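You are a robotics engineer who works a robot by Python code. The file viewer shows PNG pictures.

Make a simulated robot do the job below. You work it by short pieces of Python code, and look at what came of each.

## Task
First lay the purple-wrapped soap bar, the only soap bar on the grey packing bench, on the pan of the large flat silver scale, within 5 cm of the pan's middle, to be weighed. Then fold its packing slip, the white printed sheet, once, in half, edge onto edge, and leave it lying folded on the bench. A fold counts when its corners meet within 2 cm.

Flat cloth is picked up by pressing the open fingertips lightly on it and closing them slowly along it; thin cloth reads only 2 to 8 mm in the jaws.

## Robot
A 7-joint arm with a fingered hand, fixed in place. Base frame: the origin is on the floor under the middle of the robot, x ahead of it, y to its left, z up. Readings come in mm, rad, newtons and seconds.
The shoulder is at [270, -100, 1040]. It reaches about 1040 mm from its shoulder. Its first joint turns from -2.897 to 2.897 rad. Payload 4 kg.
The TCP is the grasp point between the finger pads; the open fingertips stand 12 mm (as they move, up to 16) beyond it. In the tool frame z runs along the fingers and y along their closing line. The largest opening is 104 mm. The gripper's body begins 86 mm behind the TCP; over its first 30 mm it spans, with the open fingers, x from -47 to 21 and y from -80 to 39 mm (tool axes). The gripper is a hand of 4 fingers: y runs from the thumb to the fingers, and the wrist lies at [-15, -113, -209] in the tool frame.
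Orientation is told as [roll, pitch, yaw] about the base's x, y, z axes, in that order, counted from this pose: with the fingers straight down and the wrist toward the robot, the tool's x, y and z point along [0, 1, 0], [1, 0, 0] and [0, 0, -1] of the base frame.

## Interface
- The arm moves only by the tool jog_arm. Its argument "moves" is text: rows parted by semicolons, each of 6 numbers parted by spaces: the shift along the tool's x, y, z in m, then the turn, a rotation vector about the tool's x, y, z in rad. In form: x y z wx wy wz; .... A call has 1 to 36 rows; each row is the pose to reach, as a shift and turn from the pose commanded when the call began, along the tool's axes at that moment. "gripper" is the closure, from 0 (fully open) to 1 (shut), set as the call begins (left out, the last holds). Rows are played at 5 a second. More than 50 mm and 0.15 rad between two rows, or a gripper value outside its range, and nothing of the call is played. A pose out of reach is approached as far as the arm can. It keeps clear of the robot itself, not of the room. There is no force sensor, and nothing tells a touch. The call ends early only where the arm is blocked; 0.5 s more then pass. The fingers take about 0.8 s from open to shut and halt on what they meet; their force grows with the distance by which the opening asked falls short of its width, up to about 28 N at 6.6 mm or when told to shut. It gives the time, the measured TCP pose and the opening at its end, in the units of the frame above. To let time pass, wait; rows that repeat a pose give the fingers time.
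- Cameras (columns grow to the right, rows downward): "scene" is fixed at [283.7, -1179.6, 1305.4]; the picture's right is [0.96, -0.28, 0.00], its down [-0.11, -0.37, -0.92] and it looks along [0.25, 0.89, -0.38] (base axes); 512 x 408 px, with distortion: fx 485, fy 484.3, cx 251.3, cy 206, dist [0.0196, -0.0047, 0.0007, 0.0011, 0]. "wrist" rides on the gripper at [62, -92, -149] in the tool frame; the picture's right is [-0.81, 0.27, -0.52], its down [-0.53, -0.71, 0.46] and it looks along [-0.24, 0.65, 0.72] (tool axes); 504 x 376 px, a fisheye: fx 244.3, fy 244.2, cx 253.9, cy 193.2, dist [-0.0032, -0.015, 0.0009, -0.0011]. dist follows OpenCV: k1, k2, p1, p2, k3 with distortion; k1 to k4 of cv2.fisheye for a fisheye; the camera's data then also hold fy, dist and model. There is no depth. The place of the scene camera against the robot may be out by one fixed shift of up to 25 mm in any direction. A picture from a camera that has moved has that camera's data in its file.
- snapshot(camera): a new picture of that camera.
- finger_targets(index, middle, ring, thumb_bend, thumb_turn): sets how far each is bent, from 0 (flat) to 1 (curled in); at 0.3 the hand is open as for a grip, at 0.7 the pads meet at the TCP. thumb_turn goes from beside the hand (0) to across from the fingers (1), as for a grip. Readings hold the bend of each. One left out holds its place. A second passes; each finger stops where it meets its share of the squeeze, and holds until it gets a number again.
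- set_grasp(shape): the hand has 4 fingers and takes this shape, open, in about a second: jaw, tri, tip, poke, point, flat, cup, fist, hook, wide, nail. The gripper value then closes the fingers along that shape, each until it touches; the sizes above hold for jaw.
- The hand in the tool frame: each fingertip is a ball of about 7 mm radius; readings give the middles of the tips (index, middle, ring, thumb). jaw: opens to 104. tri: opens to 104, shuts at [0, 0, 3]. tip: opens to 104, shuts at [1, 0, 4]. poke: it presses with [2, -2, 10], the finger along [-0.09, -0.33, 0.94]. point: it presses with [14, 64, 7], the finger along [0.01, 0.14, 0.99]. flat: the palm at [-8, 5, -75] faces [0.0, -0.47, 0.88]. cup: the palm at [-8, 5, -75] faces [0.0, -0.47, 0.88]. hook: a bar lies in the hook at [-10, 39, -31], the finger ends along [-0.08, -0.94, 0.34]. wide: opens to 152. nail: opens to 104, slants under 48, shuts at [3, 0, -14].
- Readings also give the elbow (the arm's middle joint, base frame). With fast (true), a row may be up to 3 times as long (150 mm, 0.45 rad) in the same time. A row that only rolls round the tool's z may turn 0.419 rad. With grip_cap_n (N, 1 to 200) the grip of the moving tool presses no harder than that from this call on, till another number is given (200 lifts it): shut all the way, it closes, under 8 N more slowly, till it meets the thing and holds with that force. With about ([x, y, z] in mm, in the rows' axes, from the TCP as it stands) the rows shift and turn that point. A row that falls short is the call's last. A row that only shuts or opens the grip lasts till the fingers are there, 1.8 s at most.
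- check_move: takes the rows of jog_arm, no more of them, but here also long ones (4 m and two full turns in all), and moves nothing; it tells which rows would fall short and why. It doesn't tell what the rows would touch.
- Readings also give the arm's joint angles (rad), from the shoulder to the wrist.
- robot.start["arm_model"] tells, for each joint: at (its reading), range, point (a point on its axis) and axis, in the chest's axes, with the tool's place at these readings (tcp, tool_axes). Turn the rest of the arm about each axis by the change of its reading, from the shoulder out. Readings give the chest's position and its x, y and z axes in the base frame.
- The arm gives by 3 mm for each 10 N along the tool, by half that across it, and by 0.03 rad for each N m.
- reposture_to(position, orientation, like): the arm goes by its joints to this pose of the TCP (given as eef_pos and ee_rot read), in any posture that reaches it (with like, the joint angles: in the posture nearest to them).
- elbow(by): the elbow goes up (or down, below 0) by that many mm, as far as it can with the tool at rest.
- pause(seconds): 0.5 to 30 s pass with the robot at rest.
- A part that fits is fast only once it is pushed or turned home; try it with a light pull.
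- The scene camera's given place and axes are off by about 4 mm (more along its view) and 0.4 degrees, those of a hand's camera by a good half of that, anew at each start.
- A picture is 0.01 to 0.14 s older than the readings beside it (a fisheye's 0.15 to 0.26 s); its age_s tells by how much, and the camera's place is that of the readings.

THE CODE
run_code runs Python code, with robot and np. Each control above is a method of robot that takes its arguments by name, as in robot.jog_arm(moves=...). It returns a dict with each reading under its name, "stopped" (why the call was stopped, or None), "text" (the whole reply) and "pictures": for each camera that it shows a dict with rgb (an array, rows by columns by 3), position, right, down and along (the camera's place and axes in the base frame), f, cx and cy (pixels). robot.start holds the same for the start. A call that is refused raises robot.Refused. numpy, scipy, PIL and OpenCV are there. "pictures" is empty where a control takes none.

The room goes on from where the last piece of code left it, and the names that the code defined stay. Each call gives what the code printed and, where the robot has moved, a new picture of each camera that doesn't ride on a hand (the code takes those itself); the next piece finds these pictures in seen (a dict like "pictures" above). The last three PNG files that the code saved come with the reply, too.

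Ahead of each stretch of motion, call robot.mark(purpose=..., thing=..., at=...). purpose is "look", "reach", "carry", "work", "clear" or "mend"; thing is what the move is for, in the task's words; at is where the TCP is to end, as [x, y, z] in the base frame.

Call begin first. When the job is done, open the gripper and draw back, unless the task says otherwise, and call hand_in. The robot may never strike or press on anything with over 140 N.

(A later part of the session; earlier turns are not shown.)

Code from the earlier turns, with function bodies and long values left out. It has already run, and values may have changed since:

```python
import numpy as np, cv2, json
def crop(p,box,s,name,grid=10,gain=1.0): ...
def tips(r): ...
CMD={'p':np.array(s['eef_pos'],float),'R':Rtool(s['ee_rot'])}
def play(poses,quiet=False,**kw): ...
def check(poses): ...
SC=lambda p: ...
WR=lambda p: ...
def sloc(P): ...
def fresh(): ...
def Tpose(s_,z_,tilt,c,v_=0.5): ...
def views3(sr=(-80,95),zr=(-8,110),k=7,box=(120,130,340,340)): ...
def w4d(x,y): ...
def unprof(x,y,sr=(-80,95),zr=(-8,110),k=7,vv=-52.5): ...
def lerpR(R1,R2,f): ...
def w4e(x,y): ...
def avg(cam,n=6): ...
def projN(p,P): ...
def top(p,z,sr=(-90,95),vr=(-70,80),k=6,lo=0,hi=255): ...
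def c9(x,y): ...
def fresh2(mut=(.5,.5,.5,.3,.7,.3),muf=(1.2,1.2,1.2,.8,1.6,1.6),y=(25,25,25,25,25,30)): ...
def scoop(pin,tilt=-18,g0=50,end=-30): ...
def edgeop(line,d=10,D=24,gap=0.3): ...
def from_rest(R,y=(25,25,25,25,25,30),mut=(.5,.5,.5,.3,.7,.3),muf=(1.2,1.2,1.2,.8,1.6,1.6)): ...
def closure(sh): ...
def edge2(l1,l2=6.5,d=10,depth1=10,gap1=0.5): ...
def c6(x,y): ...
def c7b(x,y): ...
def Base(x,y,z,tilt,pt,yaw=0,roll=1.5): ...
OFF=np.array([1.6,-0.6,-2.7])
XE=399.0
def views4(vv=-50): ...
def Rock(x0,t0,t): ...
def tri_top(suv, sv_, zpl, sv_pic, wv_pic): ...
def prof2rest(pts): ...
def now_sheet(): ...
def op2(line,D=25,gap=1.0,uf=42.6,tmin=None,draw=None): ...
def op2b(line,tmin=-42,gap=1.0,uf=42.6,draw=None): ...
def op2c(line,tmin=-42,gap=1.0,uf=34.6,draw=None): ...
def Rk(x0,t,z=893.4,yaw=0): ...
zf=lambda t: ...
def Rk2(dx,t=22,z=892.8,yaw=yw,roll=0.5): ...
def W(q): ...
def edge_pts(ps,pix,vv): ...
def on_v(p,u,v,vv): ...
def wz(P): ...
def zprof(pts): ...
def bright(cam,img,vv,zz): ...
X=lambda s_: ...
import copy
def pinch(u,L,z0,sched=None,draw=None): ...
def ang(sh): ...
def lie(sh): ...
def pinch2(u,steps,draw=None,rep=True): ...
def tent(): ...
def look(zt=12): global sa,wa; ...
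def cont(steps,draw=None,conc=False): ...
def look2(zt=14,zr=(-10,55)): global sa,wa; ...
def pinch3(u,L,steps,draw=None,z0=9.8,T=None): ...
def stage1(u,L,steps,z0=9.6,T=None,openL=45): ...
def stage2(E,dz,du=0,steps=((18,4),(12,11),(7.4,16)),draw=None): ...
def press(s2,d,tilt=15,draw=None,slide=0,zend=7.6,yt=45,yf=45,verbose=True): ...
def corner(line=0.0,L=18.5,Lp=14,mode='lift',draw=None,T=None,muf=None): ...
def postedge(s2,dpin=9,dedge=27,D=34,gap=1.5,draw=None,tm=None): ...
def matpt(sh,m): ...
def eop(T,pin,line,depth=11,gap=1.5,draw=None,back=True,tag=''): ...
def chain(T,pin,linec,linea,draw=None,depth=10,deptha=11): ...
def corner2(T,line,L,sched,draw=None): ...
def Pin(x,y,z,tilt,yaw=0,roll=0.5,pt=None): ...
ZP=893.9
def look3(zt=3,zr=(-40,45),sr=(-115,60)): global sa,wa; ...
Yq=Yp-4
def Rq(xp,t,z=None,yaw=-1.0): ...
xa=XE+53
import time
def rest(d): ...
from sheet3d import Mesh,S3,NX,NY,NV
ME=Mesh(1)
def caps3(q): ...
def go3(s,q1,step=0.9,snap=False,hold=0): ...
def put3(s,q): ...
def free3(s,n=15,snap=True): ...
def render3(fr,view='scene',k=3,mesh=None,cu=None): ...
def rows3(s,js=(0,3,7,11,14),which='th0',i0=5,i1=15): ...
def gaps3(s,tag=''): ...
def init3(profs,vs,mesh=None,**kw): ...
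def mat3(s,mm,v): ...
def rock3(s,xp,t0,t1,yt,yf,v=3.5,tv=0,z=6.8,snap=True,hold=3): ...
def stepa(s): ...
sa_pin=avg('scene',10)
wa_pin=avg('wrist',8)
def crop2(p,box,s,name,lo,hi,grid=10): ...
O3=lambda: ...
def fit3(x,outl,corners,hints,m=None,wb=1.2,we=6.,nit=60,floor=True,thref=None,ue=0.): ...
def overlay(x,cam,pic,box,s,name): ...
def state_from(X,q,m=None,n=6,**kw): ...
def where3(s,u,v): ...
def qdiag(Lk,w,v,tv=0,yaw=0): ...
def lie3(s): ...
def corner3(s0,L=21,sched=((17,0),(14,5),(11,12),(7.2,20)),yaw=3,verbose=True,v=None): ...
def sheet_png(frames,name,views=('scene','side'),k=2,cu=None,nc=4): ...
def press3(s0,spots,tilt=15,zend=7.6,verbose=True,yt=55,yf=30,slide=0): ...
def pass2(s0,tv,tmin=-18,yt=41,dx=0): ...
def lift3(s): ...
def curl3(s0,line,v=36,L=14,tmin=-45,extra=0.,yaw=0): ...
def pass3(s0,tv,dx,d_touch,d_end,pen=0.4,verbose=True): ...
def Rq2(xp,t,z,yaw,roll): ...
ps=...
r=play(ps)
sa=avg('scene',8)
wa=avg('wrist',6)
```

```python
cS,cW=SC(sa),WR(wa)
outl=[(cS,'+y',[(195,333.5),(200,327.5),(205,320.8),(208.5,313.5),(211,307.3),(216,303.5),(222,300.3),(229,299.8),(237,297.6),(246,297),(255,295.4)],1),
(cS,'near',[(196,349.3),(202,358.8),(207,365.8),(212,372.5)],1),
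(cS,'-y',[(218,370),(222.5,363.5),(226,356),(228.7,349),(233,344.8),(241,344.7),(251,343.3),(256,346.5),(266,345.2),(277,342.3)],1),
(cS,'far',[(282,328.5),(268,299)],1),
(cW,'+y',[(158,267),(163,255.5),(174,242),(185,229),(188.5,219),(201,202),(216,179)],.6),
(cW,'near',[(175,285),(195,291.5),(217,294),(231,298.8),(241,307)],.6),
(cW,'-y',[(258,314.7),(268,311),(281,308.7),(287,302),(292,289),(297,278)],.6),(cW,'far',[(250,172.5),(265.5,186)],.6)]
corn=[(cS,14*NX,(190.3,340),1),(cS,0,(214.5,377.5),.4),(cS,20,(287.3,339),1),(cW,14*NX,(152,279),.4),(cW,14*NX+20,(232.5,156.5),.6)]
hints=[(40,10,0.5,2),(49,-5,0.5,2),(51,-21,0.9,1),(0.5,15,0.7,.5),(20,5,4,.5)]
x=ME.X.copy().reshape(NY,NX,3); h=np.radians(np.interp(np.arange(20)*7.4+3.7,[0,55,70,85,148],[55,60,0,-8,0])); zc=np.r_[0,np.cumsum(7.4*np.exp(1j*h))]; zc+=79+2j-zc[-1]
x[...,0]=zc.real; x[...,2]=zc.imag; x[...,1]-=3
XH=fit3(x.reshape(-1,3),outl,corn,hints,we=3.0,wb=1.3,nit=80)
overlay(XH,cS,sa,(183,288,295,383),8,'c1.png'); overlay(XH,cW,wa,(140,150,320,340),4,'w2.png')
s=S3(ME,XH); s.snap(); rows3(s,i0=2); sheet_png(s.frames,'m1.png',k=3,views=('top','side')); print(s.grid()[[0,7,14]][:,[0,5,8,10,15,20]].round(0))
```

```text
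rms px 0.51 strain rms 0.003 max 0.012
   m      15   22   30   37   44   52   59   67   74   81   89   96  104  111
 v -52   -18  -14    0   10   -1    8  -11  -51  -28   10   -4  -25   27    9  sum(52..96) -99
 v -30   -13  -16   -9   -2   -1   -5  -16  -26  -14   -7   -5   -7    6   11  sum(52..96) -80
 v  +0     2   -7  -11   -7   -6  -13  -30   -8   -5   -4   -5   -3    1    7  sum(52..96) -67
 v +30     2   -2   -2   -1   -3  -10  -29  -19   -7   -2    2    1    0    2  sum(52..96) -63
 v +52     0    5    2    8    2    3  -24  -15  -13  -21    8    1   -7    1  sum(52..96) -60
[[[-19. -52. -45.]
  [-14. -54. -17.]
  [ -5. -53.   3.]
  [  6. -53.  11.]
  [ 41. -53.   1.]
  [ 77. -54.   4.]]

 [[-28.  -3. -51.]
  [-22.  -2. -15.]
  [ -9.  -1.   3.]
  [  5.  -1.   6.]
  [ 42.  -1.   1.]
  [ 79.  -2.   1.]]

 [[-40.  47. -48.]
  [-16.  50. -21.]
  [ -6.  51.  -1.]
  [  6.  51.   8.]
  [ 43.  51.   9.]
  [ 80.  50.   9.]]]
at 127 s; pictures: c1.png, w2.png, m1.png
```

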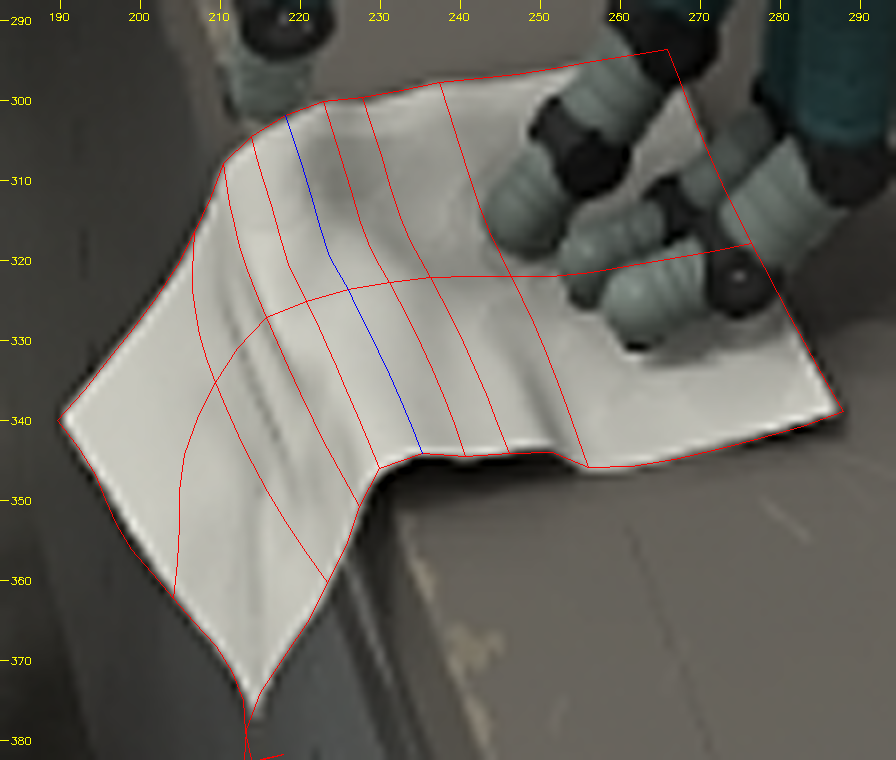

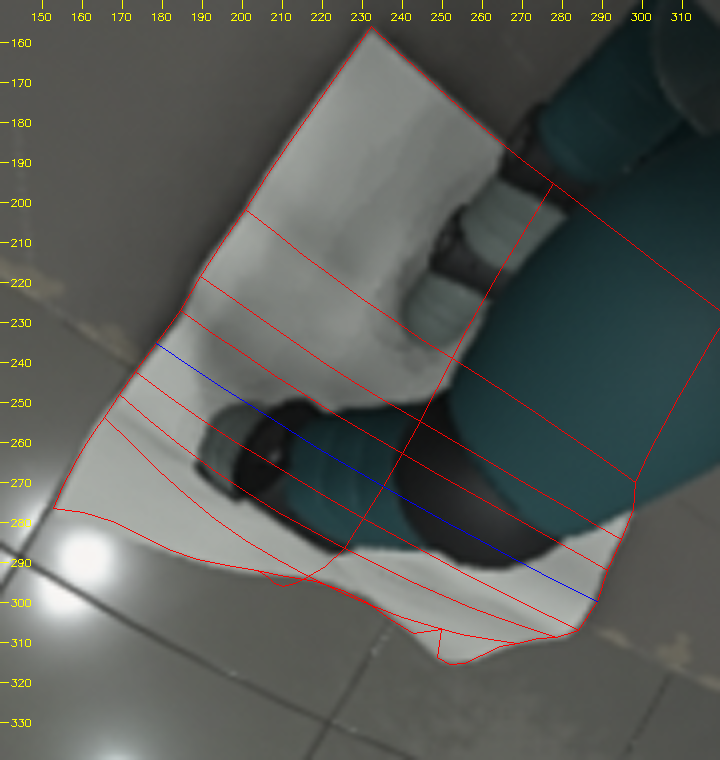

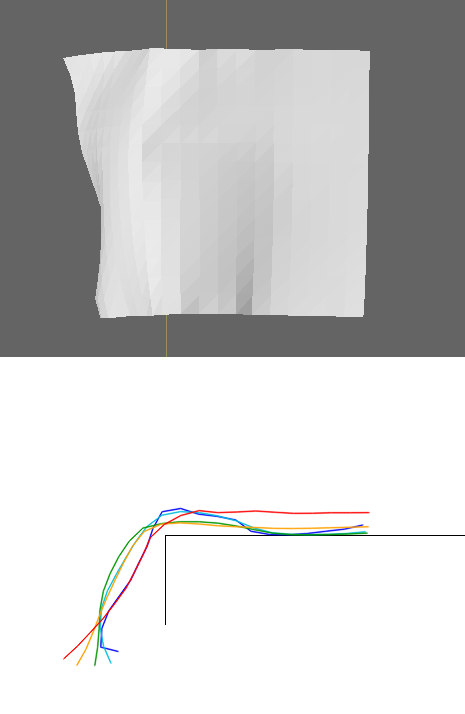

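```python
NB={}
for ks in (0.15,1.,4.):
    NB[ks]=state_from(XH,[40,3,6.8,23,34,20,0,0],ks=ks,kc=2.); print(where3(NB[ks],40,3))
CB={}
for ks in NB:
    t0=time.time(); c=corner3(NB[ks],yaw=1,verbose=False); rows3(c); CB[ks]=c,press3(c,[(7,-22),(6,36)]); print(ks,time.time()-t0)
sheet_png(CB[1.][0].frames+CB[1.][1].frames[-1:],'m1.png')
```

```text
dev from fit [1.6 2.2 5.5] rms 3.1
109.25
dev from fit [1.3 1.9 4.6] rms 2.6
109.25
dev from fit [6.7 1.4 9.6] rms 3.3
109.0
pin mat 101.75 edge mat [np.float64(78.25), np.float64(78.5), np.float64(42.0)]
  lying gap -y 15.8 +y 35.7 [[14.0, -7.0, 2.0], [-11.0, -18.0, 29.0]] h 29
   m      37   44   52   59   67   74   81   89   96  104  111
 v -52    10   -2    5  -20  -70  -69  -13  -18  -34   25   12  sum(52..96) -218
 v -30    -2   -2   -6  -20  -38  -55  -39  -18  -17   -1   11  sum(52..96) -192
 v  +0    -7   -7  -13  -20   -5  -53  -66   -8   -5  -16    8  sum(52..96) -170
 v +30    -1   -2   -8  -23  -15  -29  -85   -5   -3   -6   -4  sum(52..96) -168
 v +52     9    3    5  -24  -17  -24  -99    1   -4  -12   -5  sum(52..96) -161
  press 7 -22 gap -y 10.2 +y 35.8 [[9.0, -4.0, -0.0], [-7.0, -14.0, 32.0]] h 33
  press 6 36 gap -y 10.7 +y 25.3 [[9.0, -5.0, 1.0], [-8.0, -12.0, 21.0]] h 22
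   m      37   44   52   59   67   74   81   89   96  104  111
 v -52    11    3   14   -7  -58 -120   -3  -10  -29   27   11  sum(52..96) -214
 v -30     0    2   -1   -7  -14 -122  -26  -10  -13    2   13  sum(52..96) -192
 v  +0    -4   -3   -8  -13    6  -93  -69   -3    0  -12   11  sum(52..96) -179
 v +30     1    1   -4  -18    6  -66 -101    0    2   -1    0  sum(52..96) -181
 v +52    10    5    8  -18   -6  -40 -135   14    2   -7   -1  sum(52..96) -175
0.15 12.306185245513916
pin mat 101.75 edge mat [np.float64(78.25), np.float64(78.25), np.float64(42.75)]
  lying gap -y 16.2 +y 28.2 [[15.0, -6.0, 3.0], [-6.0, -14.0, 24.0]] h 24
   m      37   44   52   59   67   74   81   89   96  104  111
 v -52    11   -1    7  -22  -70  -78   -5  -15  -33   26   12  sum(52..96) -216
 v -30    -2   -1   -4  -19  -40  -71  -27  -16  -16    1   13  sum(52..96) -193
 v  +0    -7   -7  -12  -17   -9  -72  -52   -9   -5  -13    9  sum(52..96) -175
 v +30    -1   -3   -8  -22  -13  -55  -74   -5   -3   -4   -1  sum(52..96) -179
 v +52     9    3    5  -23  -18  -53  -85    3   -3   -9   -2  sum(52..96) -174
  press 7 -22 gap -y 10.3 +y 27.5 [[10.0, -3.0, 2.0], [-3.0, -10.0, 25.0]] h 26
  press 6 36 gap -y 9.9 +y 20.2 [[9.0, -2.0, 2.0], [-3.0, -8.0, 18.0]] h 19
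   m      37   44   52   59   67   74   81   89   96  104  111
 v -52    10    1   10   -3  -58 -124    1  -10  -30   28   12  sum(52..96) -213
 v -30    -1    1   -2   -3  -27 -120  -17  -11  -14    3   16  sum(52..96) -193
 v  +0    -5   -4   -7   -8   -2 -112  -47   -3   -1  -11   12  sum(52..96) -179
 v +30     1    0   -5  -18    9 -105  -70    1    2    1    3  sum(52..96) -186
 v +52    10    5    7  -18   15 -110  -82    7    1   -6    1  sum(52..96) -180
1.0 14.055789232254028
pin mat 101.75 edge mat [np.float64(78.0), np.float64(78.5), np.float64(42.75)]
  lying gap -y 20.5 +y 22.5 [[17.0, -8.0, 9.0], [-5.0, -15.0, 16.0]] h 22
   m      37   44   52   59   67   74   81   89   96  104  111
 v -52    13    2   10  -23  -70  -78   -2  -15  -33   28   13  sum(52..96) -211
 v -30    -4    1    0  -19  -42  -73  -27  -14  -16    2   17  sum(52..96) -191
 v  +0   -12   -9   -6  -19  -11  -76  -54   -8   -2  -11   10  sum(52..96) -176
 v +30    -2   -4   -9  -23  -13  -61  -78   -6   -1    0    4  sum(52..96) -191
 v +52    10    2    4  -25  -20  -58  -90    4   -3   -8    1  sum(52..96) -187
  press 7 -22 gap -y 12.7 +y 20.5 [[11.0, -5.0, 5.0], [-5.0, -11.0, 17.0]] h 17
  press 6 36 gap -y 11.1 +y 18.0 [[10.0, -3.0, 5.0], [-4.0, -9.0, 15.0]] h 16
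   m      37   44   52   59   67   74   81   89   96  104  111
 v -52    12    1   12   -3  -55 -126    3  -11  -30   28   14  sum(52..96) -212
 v -30    -2    2    1    0  -32 -117  -19  -12  -15    4   19  sum(52..96) -194
 v  +0   -10   -7   -2   -9    1 -115  -48   -4   -1  -10   13  sum(52..96) -178
 v +30     0   -2   -5  -19   19 -112  -74    0    1    1    5  sum(52..96) -190
 v +52    11    4    5  -21   25 -114  -88    7   -1   -7    3  sum(52..96) -187
4.0 17.712153673171997
at 127 s; pictures: m1.png
```

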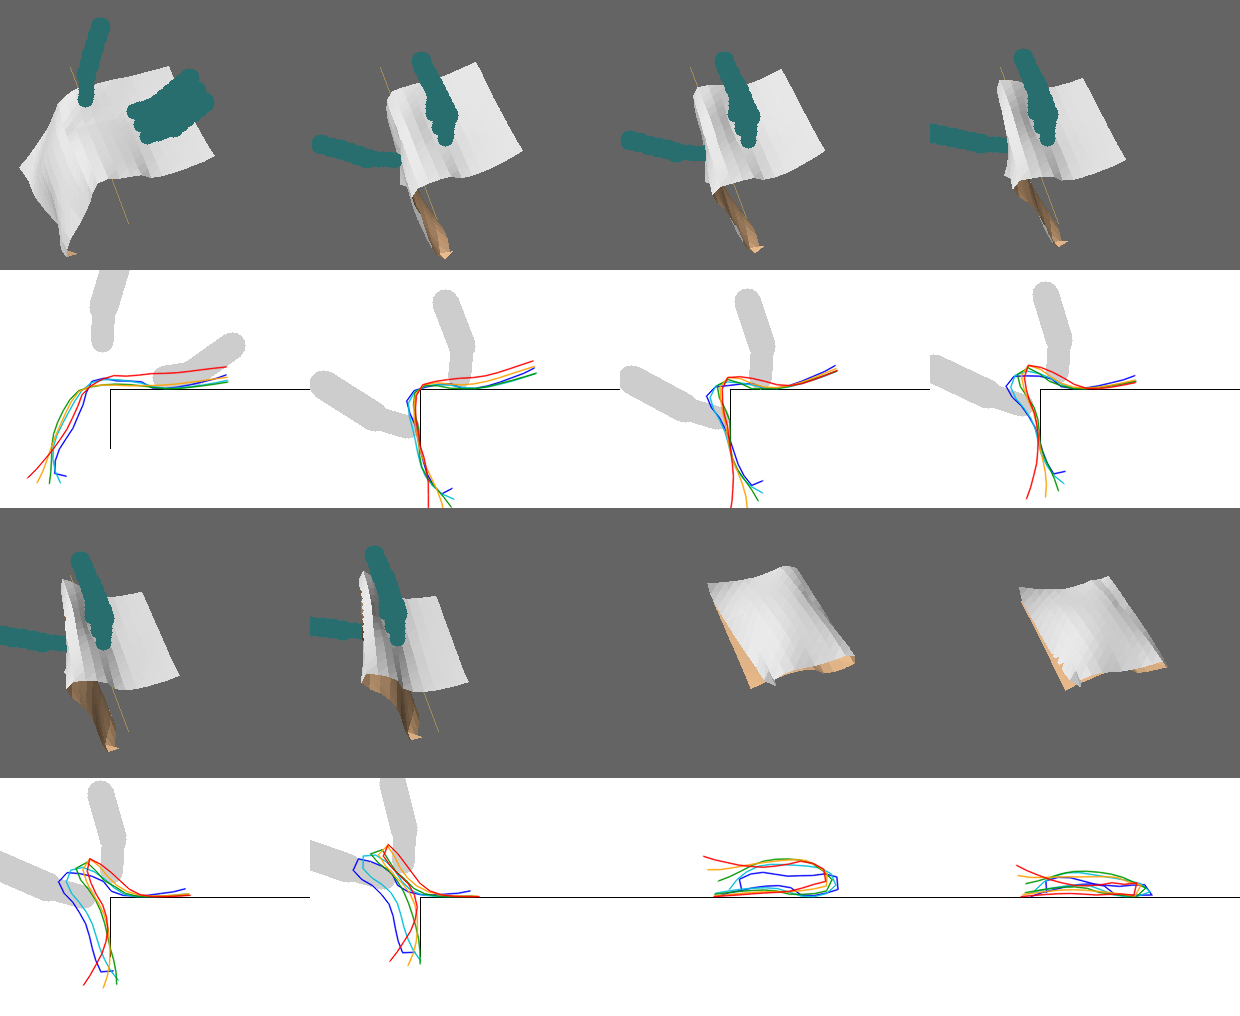

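```python
import io,contextlib
def quiet(f,*a,**k):
    b=io.StringIO()
    with contextlib.redirect_stdout(b): r=f(*a,**k)
    return r,b.getvalue()
CC={}
t0=time.time()
for yaw_,L_ in ((-3,21),(-6,21),(-3,23)):
    for ks in (1.,):
        c=corner3(NB[ks],L=L_,yaw=yaw_,verbose=False); p_=press3(c,[(7,-22),(6,36)],verbose=False); CC[yaw_,L_,ks]=c,p_; rows3(p_,js=(0,7,14)); print(yaw_,L_,ks,round(time.time()-t0))
```

```text
pin mat 101.75 edge mat [np.float64(41.75), np.float64(78.5), np.float64(43.0)]
  lying gap -y 14.9 +y 26.7 [[14.0, -3.0, 3.0], [-1.0, -10.0, 25.0]] h 25
  press 7 -22 gap -y 10.1 +y 26.0 [[9.0, -0.0, 4.0], [2.0, -6.0, 25.0]] h 26
  press 6 36 gap -y 10.1 +y 15.5 [[9.0, 1.0, 4.0], [2.0, -4.0, 15.0]] h 15
   m      37   44   52   59   67   74   81   89   96  104  111
 v -52    10    0   10   -2  -53 -132    7   -9  -29   28   13  sum(52..96) -209
 v  +0    -6   -6   -3  -13  -10 -129  -17   -3   -3  -10   12  sum(52..96) -177
 v +52    11    5    9  -14   -8 -147  -29    6    1   -6    1  sum(52..96) -182
-3 21 1.0 17
pin mat 102.0 edge mat [np.float64(40.5), np.float64(78.75), np.float64(74.25)]
  lying gap -y 14.5 +y 27.4 [[14.0, -3.0, 3.0], [-1.0, -10.0, 25.0]] h 26
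  press 7 -22 gap -y 9.9 +y 26.8 [[9.0, -0.0, 4.0], [2.0, -6.0, 26.0]] h 26
  press 6 36 gap -y 9.9 +y 15.3 [[9.0, 1.0, 4.0], [2.0, -4.0, 15.0]] h 15
   m      37   44   52   59   67   74   81   89   96  104  111
 v -52    10    0   10   -2  -52 -132    6   -9  -30   28   13  sum(52..96) -210
 v  +0    -6   -6   -4  -12   -9 -129  -20   -2   -3  -10   12  sum(52..96) -177
 v +52    11    5    9  -14   -7 -147  -32    7    1   -6    1  sum(52..96) -182
-6 21 1.0 29
pin mat 101.75 edge mat [np.float64(78.5), np.float64(75.75), np.float64(74.0)]
  lying gap -y 16.3 +y 24.5 [[16.0, -2.0, 4.0], [3.0, -8.0, 23.0]] h 24
  press 7 -22 gap -y 11.5 +y 22.9 [[11.0, 0.0, 5.0], [4.0, -5.0, 22.0]] h 23
  press 6 36 gap -y 11.5 +y 17.0 [[11.0, 0.0, 5.0], [3.0, -4.0, 16.0]] h 17
   m      37   44   52   59   67   74   81   89   96  104  111
 v -52    10   -1   11    4  -71 -123    8   -7  -29   27   14  sum(52..96) -207
 v  +0    -6   -6    2  -17  -17 -132   -2   -5   -2  -10   11  sum(52..96) -174
 v +52    10    5    9  -15  -11 -149  -20    6    0   -6    0  sum(52..96) -180
-3 23 1.0 44
at 127 s; pictures: none, as the robot has not moved
```

```python
xc=XE+31.7
robot.mark(purpose="work", thing="packing slip", at=list(map(float,Rq2(xc,23,ZP+1,3,1)[0])))
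r=play([Rq2(xa-4,23,ZP+0.45,3,-2.5),Rq2(xa-4,23,ZP+0.9,3,-5.5)]); print(r['fingertips']); print([sloc(t) for t in tips(r)])
ps=[Rq2(xa-4+(xc-xa+4)*f,23,ZP+0.9+dz,3,-5.5) for f,dz in ((0.2,0.5),(0.5,1),(0.75,1.1),(0.92,1.1),(1,1.1))]
r=play(ps,gripper=0.72,grip_cap_n=3); print(r['fingertips'],r['shape']); print([sloc(t) for t in tips(r)])
look3(zr=(-70,30),sr=(-100,60))
```

```text
{'t': 128.3, 'eef_pos': [432.3, -622.9, 906.4], 'ee_rot': [-0.104, 0.401, 0.015], 'width': 35.3, 'bend': [0.65, 0.6, 0.6, 0.55, 0.82], 'stopped': None}
 tips [[439.0, -618.3, 896.0], [449.0, -633.5, 895.3], [451.3, -649.3, 900.4], [399.5, -594.6, 917.3]] 
 q [1.279, 0.517, -0.038, 1.861, 0.396, 0.656, -1.679] cmd [ 433.3 -625.   903.1]
[[5.2, 10.3, 6.4], [-10.4, 19.6, 4.9], [-26.7, 19.5, 1.0], [28.9, -34.1, -0.4]]
[array([-40. ,  11.9,   6. ]), array([-50. ,  -3.3,   5.3]), array([-52.3, -19.1,  10.4]), array([-0.5, 35.6, 27.3])]
{'t': 129.7, 'eef_pos': [417.1, -623.7, 908.4], 'ee_rot': [-0.106, 0.393, 0.009], 'width': 29.5, 'bend': [0.58, 0.59, 0.59, 0.59, 1.0], 'stopped': None}
 tips [[436.7, -617.9, 895.6], [435.7, -634.9, 897.7], [439.2, -650.2, 902.5], [395.0, -624.8, 914.7]] 
 q [1.316, 0.504, -0.031, 1.874, 0.407, 0.661, -1.717] cmd [ 416.  -625.   904.2]
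[[6.0, 23.1, 3.7], [-11.0, 21.2, 4.0], [-26.9, 22.4, -0.1], [-0.6, -22.9, 2.7]] jaw
[array([-37.7,  12.2,   5.6]), array([-36.7,  -4.7,   7.7]), array([-40.2, -20.1,  12.5]), array([ 4. ,  5.4, 24.7])]
at 130 s; pictures: scene, c2.png, w2.png, c1.png
```

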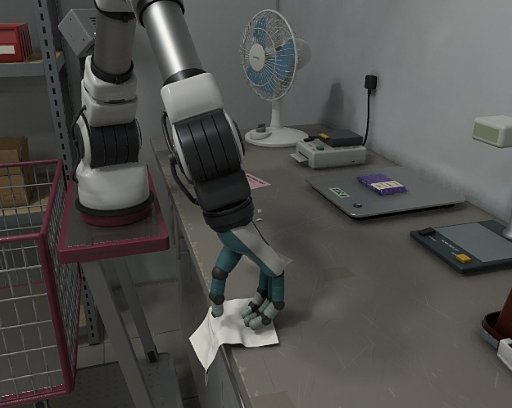

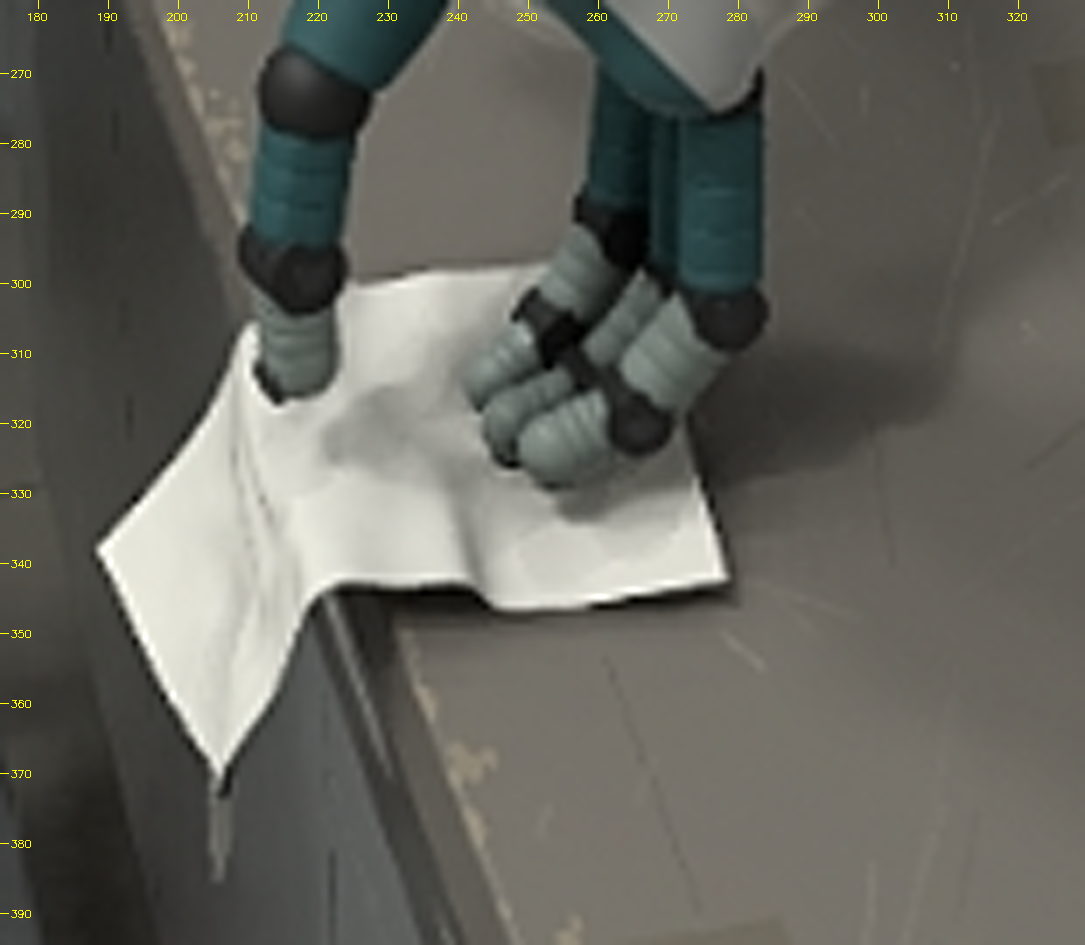

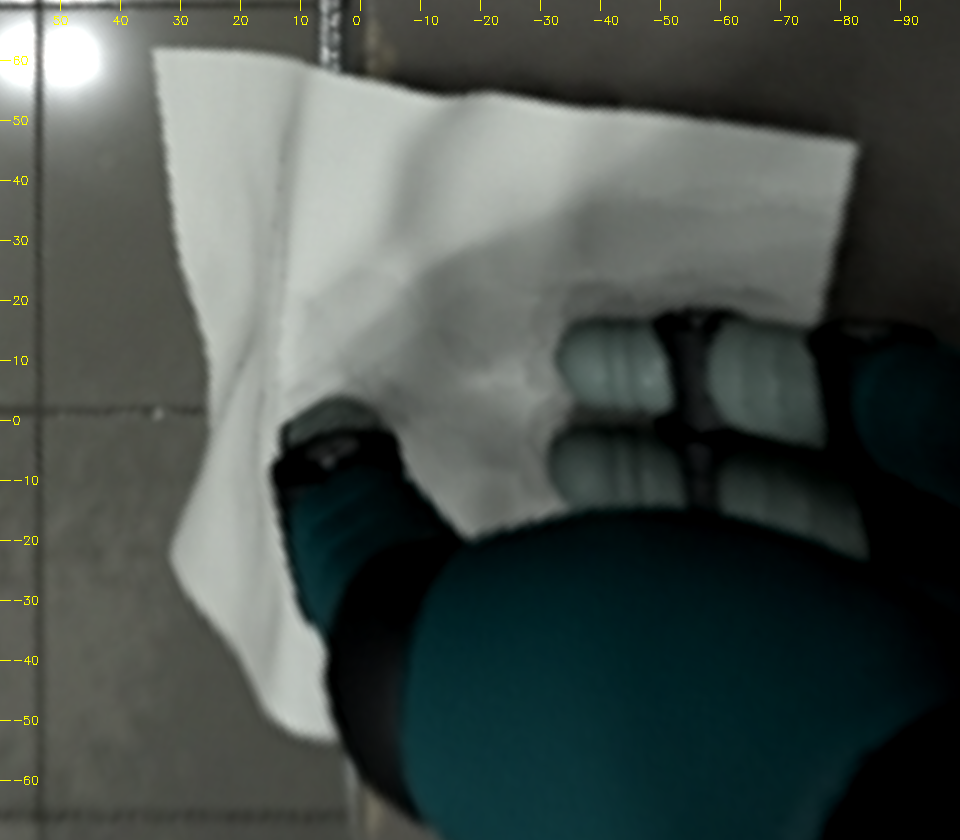

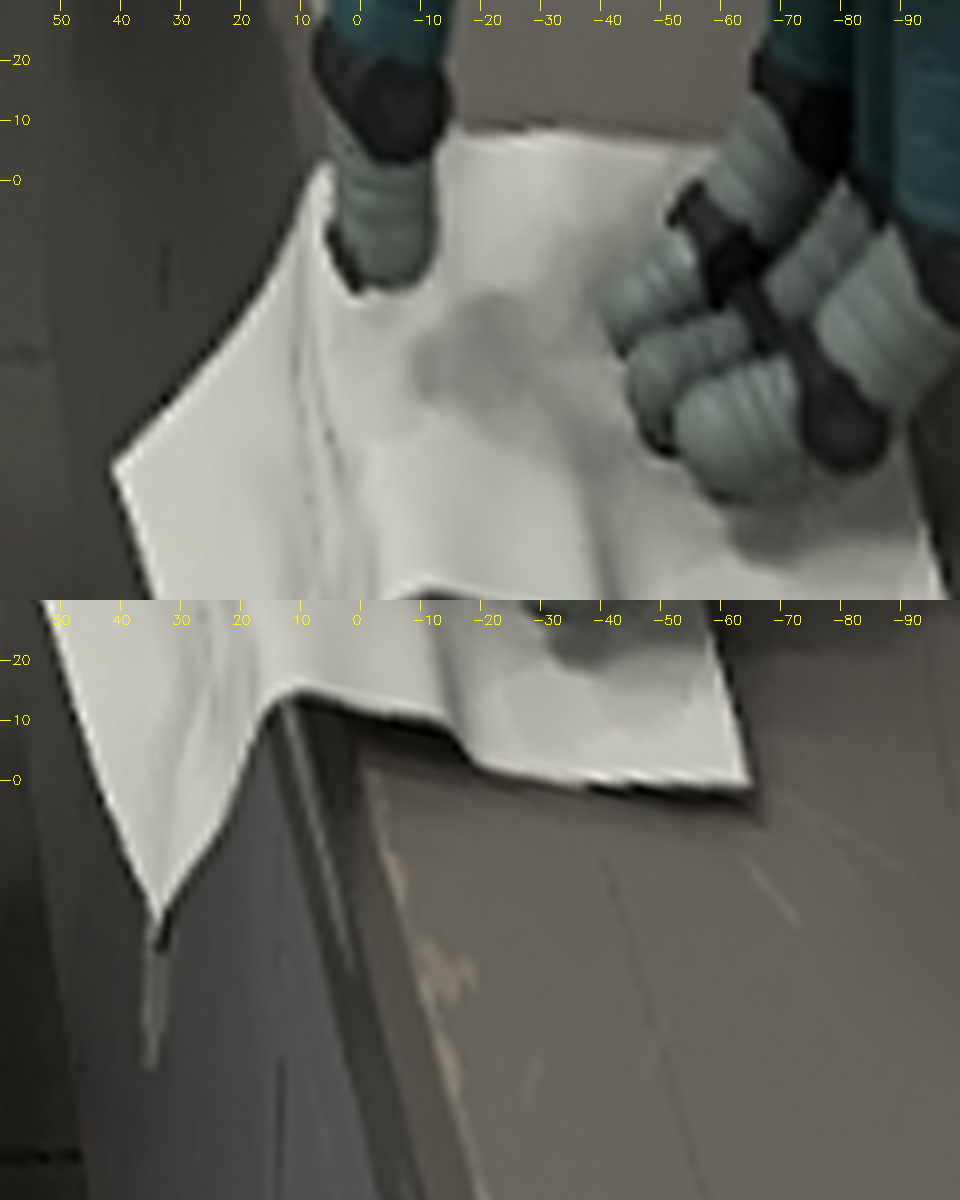

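```python
def rot_state(s0,ang,du,hyaw):
    s=copy.deepcopy(s0); put3(s,[41,3,6.8,23,23,21,0,0]); s.settle(4); go3(s,[41+du,3,6.8,23,23,21,0,ang],step=0.4,hold=4); put3(s,[41+du,3,6.8,23,23,21,0,hyaw]); s.settle(6); return s
def yaw_of(s): G=s.grid(); d=G[14,20]-G[0,20]; return round(-np.degrees(np.arctan2(d[0],d[1])),1)
NC={ks:rot_state(NB[ks],-7.5,-4,3) for ks in (1.,)}
print(yaw_of(NC[1.]),NC[1.].grid()[[0,14],20].round(0))
t0=time.time()
for yaw_,L_ in ((3,22),(7,22),(10,22)):
    c=corner3(NC[1.],L=L_,yaw=yaw_,verbose=False); p_=press3(c,[(7,-22),(6,36)],verbose=False); CC['b',yaw_,L_]=c,p_; rows3(p_,js=(0,7,14)); print(yaw_,L_,round(time.time()-t0))
```

```text
-8.0 [[ 65. -58.   9.]
 [ 80.  45.  14.]]
pin mat 103.0 edge mat [np.float64(41.75), np.float64(78.5), np.float64(74.0)]
  lying gap -y 14.6 +y 26.9 [[14.0, -1.0, 4.0], [5.0, -6.0, 26.0]] h 26
  press 7 -22 gap -y 10.6 +y 26.5 [[9.0, 2.0, 4.0], [5.0, -4.0, 26.0]] h 26
  press 6 36 gap -y 10.4 +y 16.7 [[9.0, 1.0, 4.0], [3.0, -3.0, 16.0]] h 17
   m      37   44   52   59   67   74   81   89   96  104  111
 v -52    10   -1   10   -5  -52 -134    9   -7  -29   27   13  sum(52..96) -208
 v  +0    -6   -6   -1  -18   -7 -137   -4   -5   -5   -9   11  sum(52..96) -176
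 v +52    11    6    9  -17  -13 -147  -19    6    0   -6    0  sum(52..96) -181
3 22 15
pin mat 103.0 edge mat [np.float64(42.25), np.float64(41.25), np.float64(76.25)]
  lying gap -y 15.4 +y 25.6 [[15.0, -1.0, 4.0], [4.0, -7.0, 24.0]] h 25
  press 7 -22 gap -y 10.6 +y 24.9 [[9.0, 2.0, 4.0], [4.0, -4.0, 24.0]] h 25
  press 6 36 gap -y 10.5 +y 16.5 [[9.0, 1.0, 4.0], [3.0, -3.0, 16.0]] h 16
   m      37   44   52   59   67   74   81   89   96  104  111
 v -52    10   -1   10   -4  -55 -132    8   -7  -29   27   13  sum(52..96) -208
 v  +0    -6   -6   -2  -17   -7 -138   -3   -5   -5   -9   11  sum(52..96) -176
 v +52    11    6    9  -16  -12 -148  -19    6    0   -6    0  sum(52..96) -180
7 22 31
pin mat 103.0 edge mat [np.float64(78.25), np.float64(78.25), np.float64(78.25)]
  lying gap -y 15.5 +y 25.0 [[15.0, -1.0, 4.0], [3.0, -7.0, 24.0]] h 24
  press 7 -22 gap -y 10.6 +y 24.2 [[10.0, 1.0, 4.0], [4.0, -4.0, 23.0]] h 24
  press 6 36 gap -y 10.5 +y 16.6 [[10.0, 1.0, 4.0], [3.0, -3.0, 16.0]] h 16
   m      37   44   52   59   67   74   81   89   96  104  111
 v -52    10   -1   10   -3  -56 -131    8   -7  -29   27   13  sum(52..96) -208
 v  +0    -6   -5   -3  -16   -8 -137   -4   -5   -4   -9   11  sum(52..96) -177
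 v +52    11    6    9  -16  -12 -149  -20    6    0   -6    0  sum(52..96) -180
10 22 45
at 130 s; pictures: none, as the robot has not moved
```

```python
FP3=np.array([-2.5,22.1,3.9])
def Rq3(u45,t,z,yaw=5,roll=1.0): return Pin(XE+u45+7*np.radians(t+45),Yq,z,t,yaw,roll,pt=FP3)
U45=26.0
ps=[Rq3(U45,t,z_,y_,ro) for t,z_,y_,ro in ((22,ZP+0.7,3,-3),(19,ZP+0.5,3,0),(13,ZP+0.4,4,1),(6,ZP+0.3,5,1),(-1,ZP+0.2,5,1),(-8,ZP+0.1,5,1),(-14,ZP,5,1),(-17,ZP,5,1))]
rest_=[Rq3(U45,t,ZP-0.2) for t in (-24,-31,-38,-45)]
check(ps+rest_)
robot.mark(purpose="work", thing="packing slip", at=list(map(float,rest_[-1][0])))
r=play(ps); print(r['fingertips'],r['shape']); print([sloc(t) for t in tips(r)])
look3(zr=(-70,30),sr=(-100,60))
```

```text
every row is in reach
fingertips at the last pose, as now bent (base frame): [[426.0, -618.0, 893.0], [426.0, -635.0, 891.0], [425.0, -651.0, 894.0], [393.0, -626.0, 861.0]]
{'t': 131.8, 'eef_pos': [406.1, -625.1, 893.5], 'ee_rot': [0.013, -0.298, 0.077], 'width': 30.1, 'bend': [0.57, 0.59, 0.59, 0.59, 1.0], 'stopped': None}
 tips [[429.6, -616.9, 897.7], [429.3, -634.6, 896.5], [429.6, -650.3, 899.8], [386.7, -626.6, 883.7]] 
 q [1.85, 0.712, 0.297, 1.819, 0.913, 1.025, -2.337] cmd [ 407.6 -627.2  888.5]
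[[6.3, 24.2, 3.1], [-11.3, 22.3, 3.6], [-26.9, 22.4, -0.1], [0.0, -21.5, 3.6]] jaw
[array([-30.6,  13.2,   7.7]), array([-30.3,  -4.4,   6.5]), array([-30.6, -20.1,   9.8]), array([12.3,  3.6, -6.3])]
at 132 s; pictures: scene, c2.png, w2.png, c1.png
```

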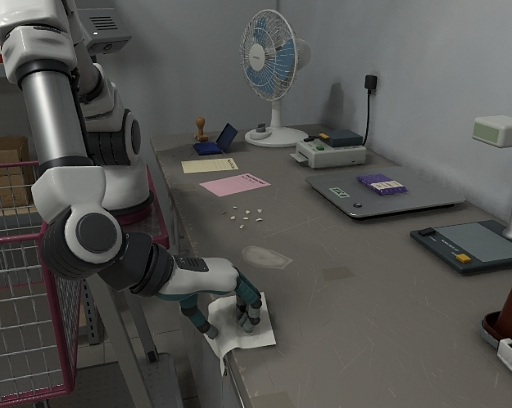

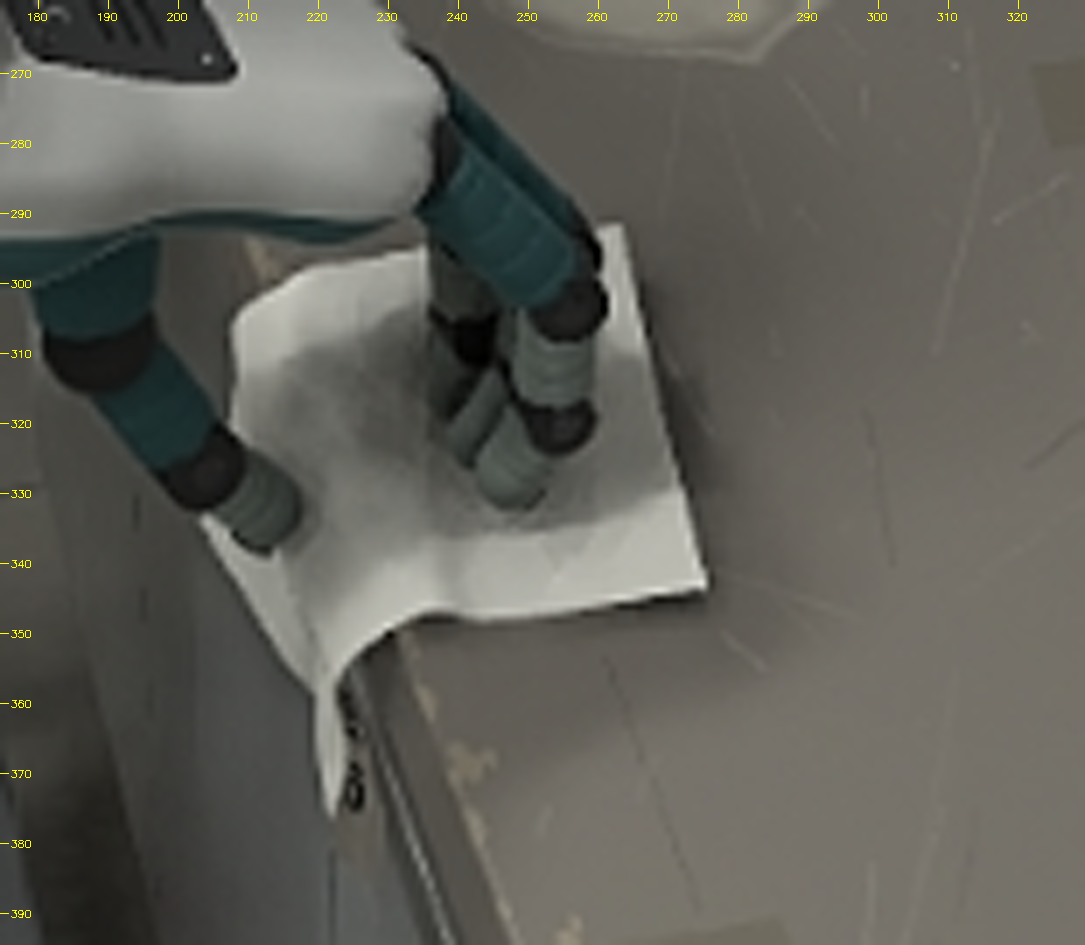

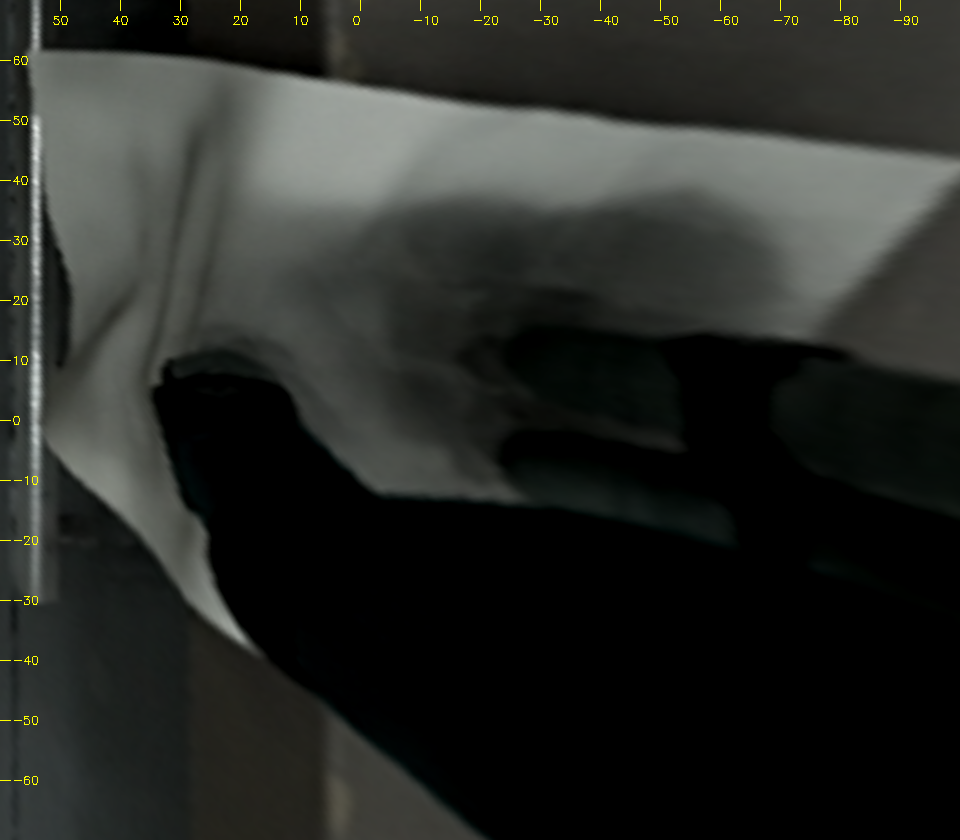

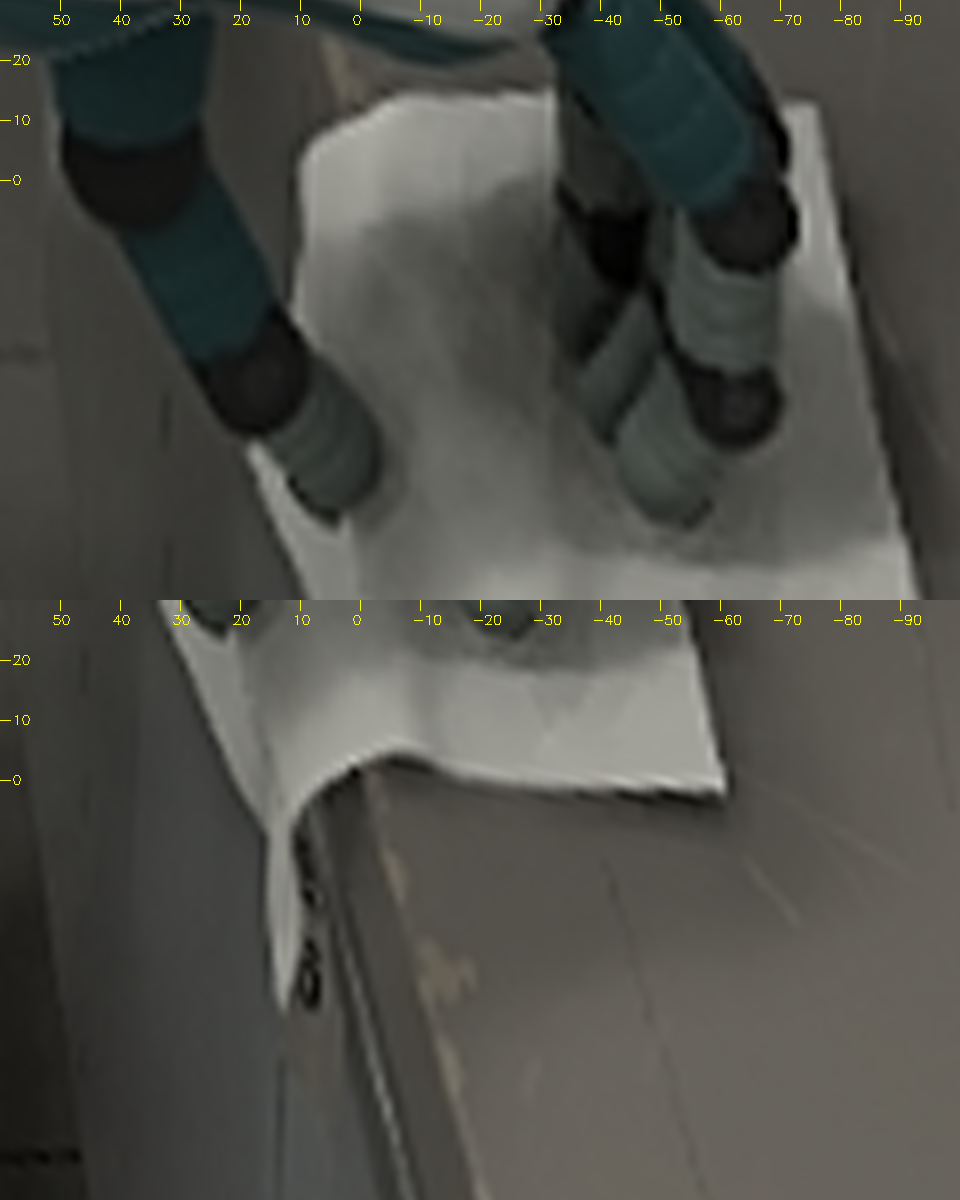

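```python
FPm=np.array([-11.3,22.3,3.6])
pm0=CMD['p']-OFF+CMD['R']@FPm; print(pm0)
def Rm_(t,yaw,roll,dz=0): return Pin(pm0[0]+7*np.radians(t+17),pm0[1],pm0[2]+dz,t,yaw,roll,pt=FPm)
ps=[Rm_(*a) for a in ((-14,5,2.5),(-8,4,4),(-2,1,4.5),(2,-3,4.5,0.2),(4,-6,4.5,0.3),(4,-7,4.5,0.3))]
robot.mark(purpose="mend", thing="packing slip", at=list(map(float,ps[-1][0])))
r=play(ps); print(r['fingertips'],r['shape']); print([sloc(t) for t in tips(r)])
look3(zr=(-70,30),sr=(-100,60))
```

```text
[ 429.29137979 -635.91743956  894.09173199]
{'t': 133.6, 'eef_pos': [412.5, -622.1, 901.9], 'ee_rot': [0.074, 0.063, -0.115], 'width': 27.6, 'bend': [0.59, 0.6, 0.59, 0.59, 1.0], 'stopped': None}
 tips [[435.2, -617.9, 896.9], [431.1, -634.8, 896.0], [431.5, -651.3, 898.6], [391.0, -619.3, 899.7]] 
 q [1.6, 0.574, 0.129, 1.854, 0.745, 0.813, -1.901] cmd [ 413.  -623.1  897.7]
[[6.5, 22.3, 4.1], [-10.8, 20.3, 3.8], [-26.9, 22.4, -0.1], [0.0, -21.5, 3.6]] jaw
[array([-36.2,  12.3,   6.9]), array([-32.1,  -4.7,   6. ]), array([-32.5, -21.2,   8.6]), array([ 8. , 10.8,  9.7])]
at 134 s; pictures: scene, c2.png, w2.png, c1.png
```

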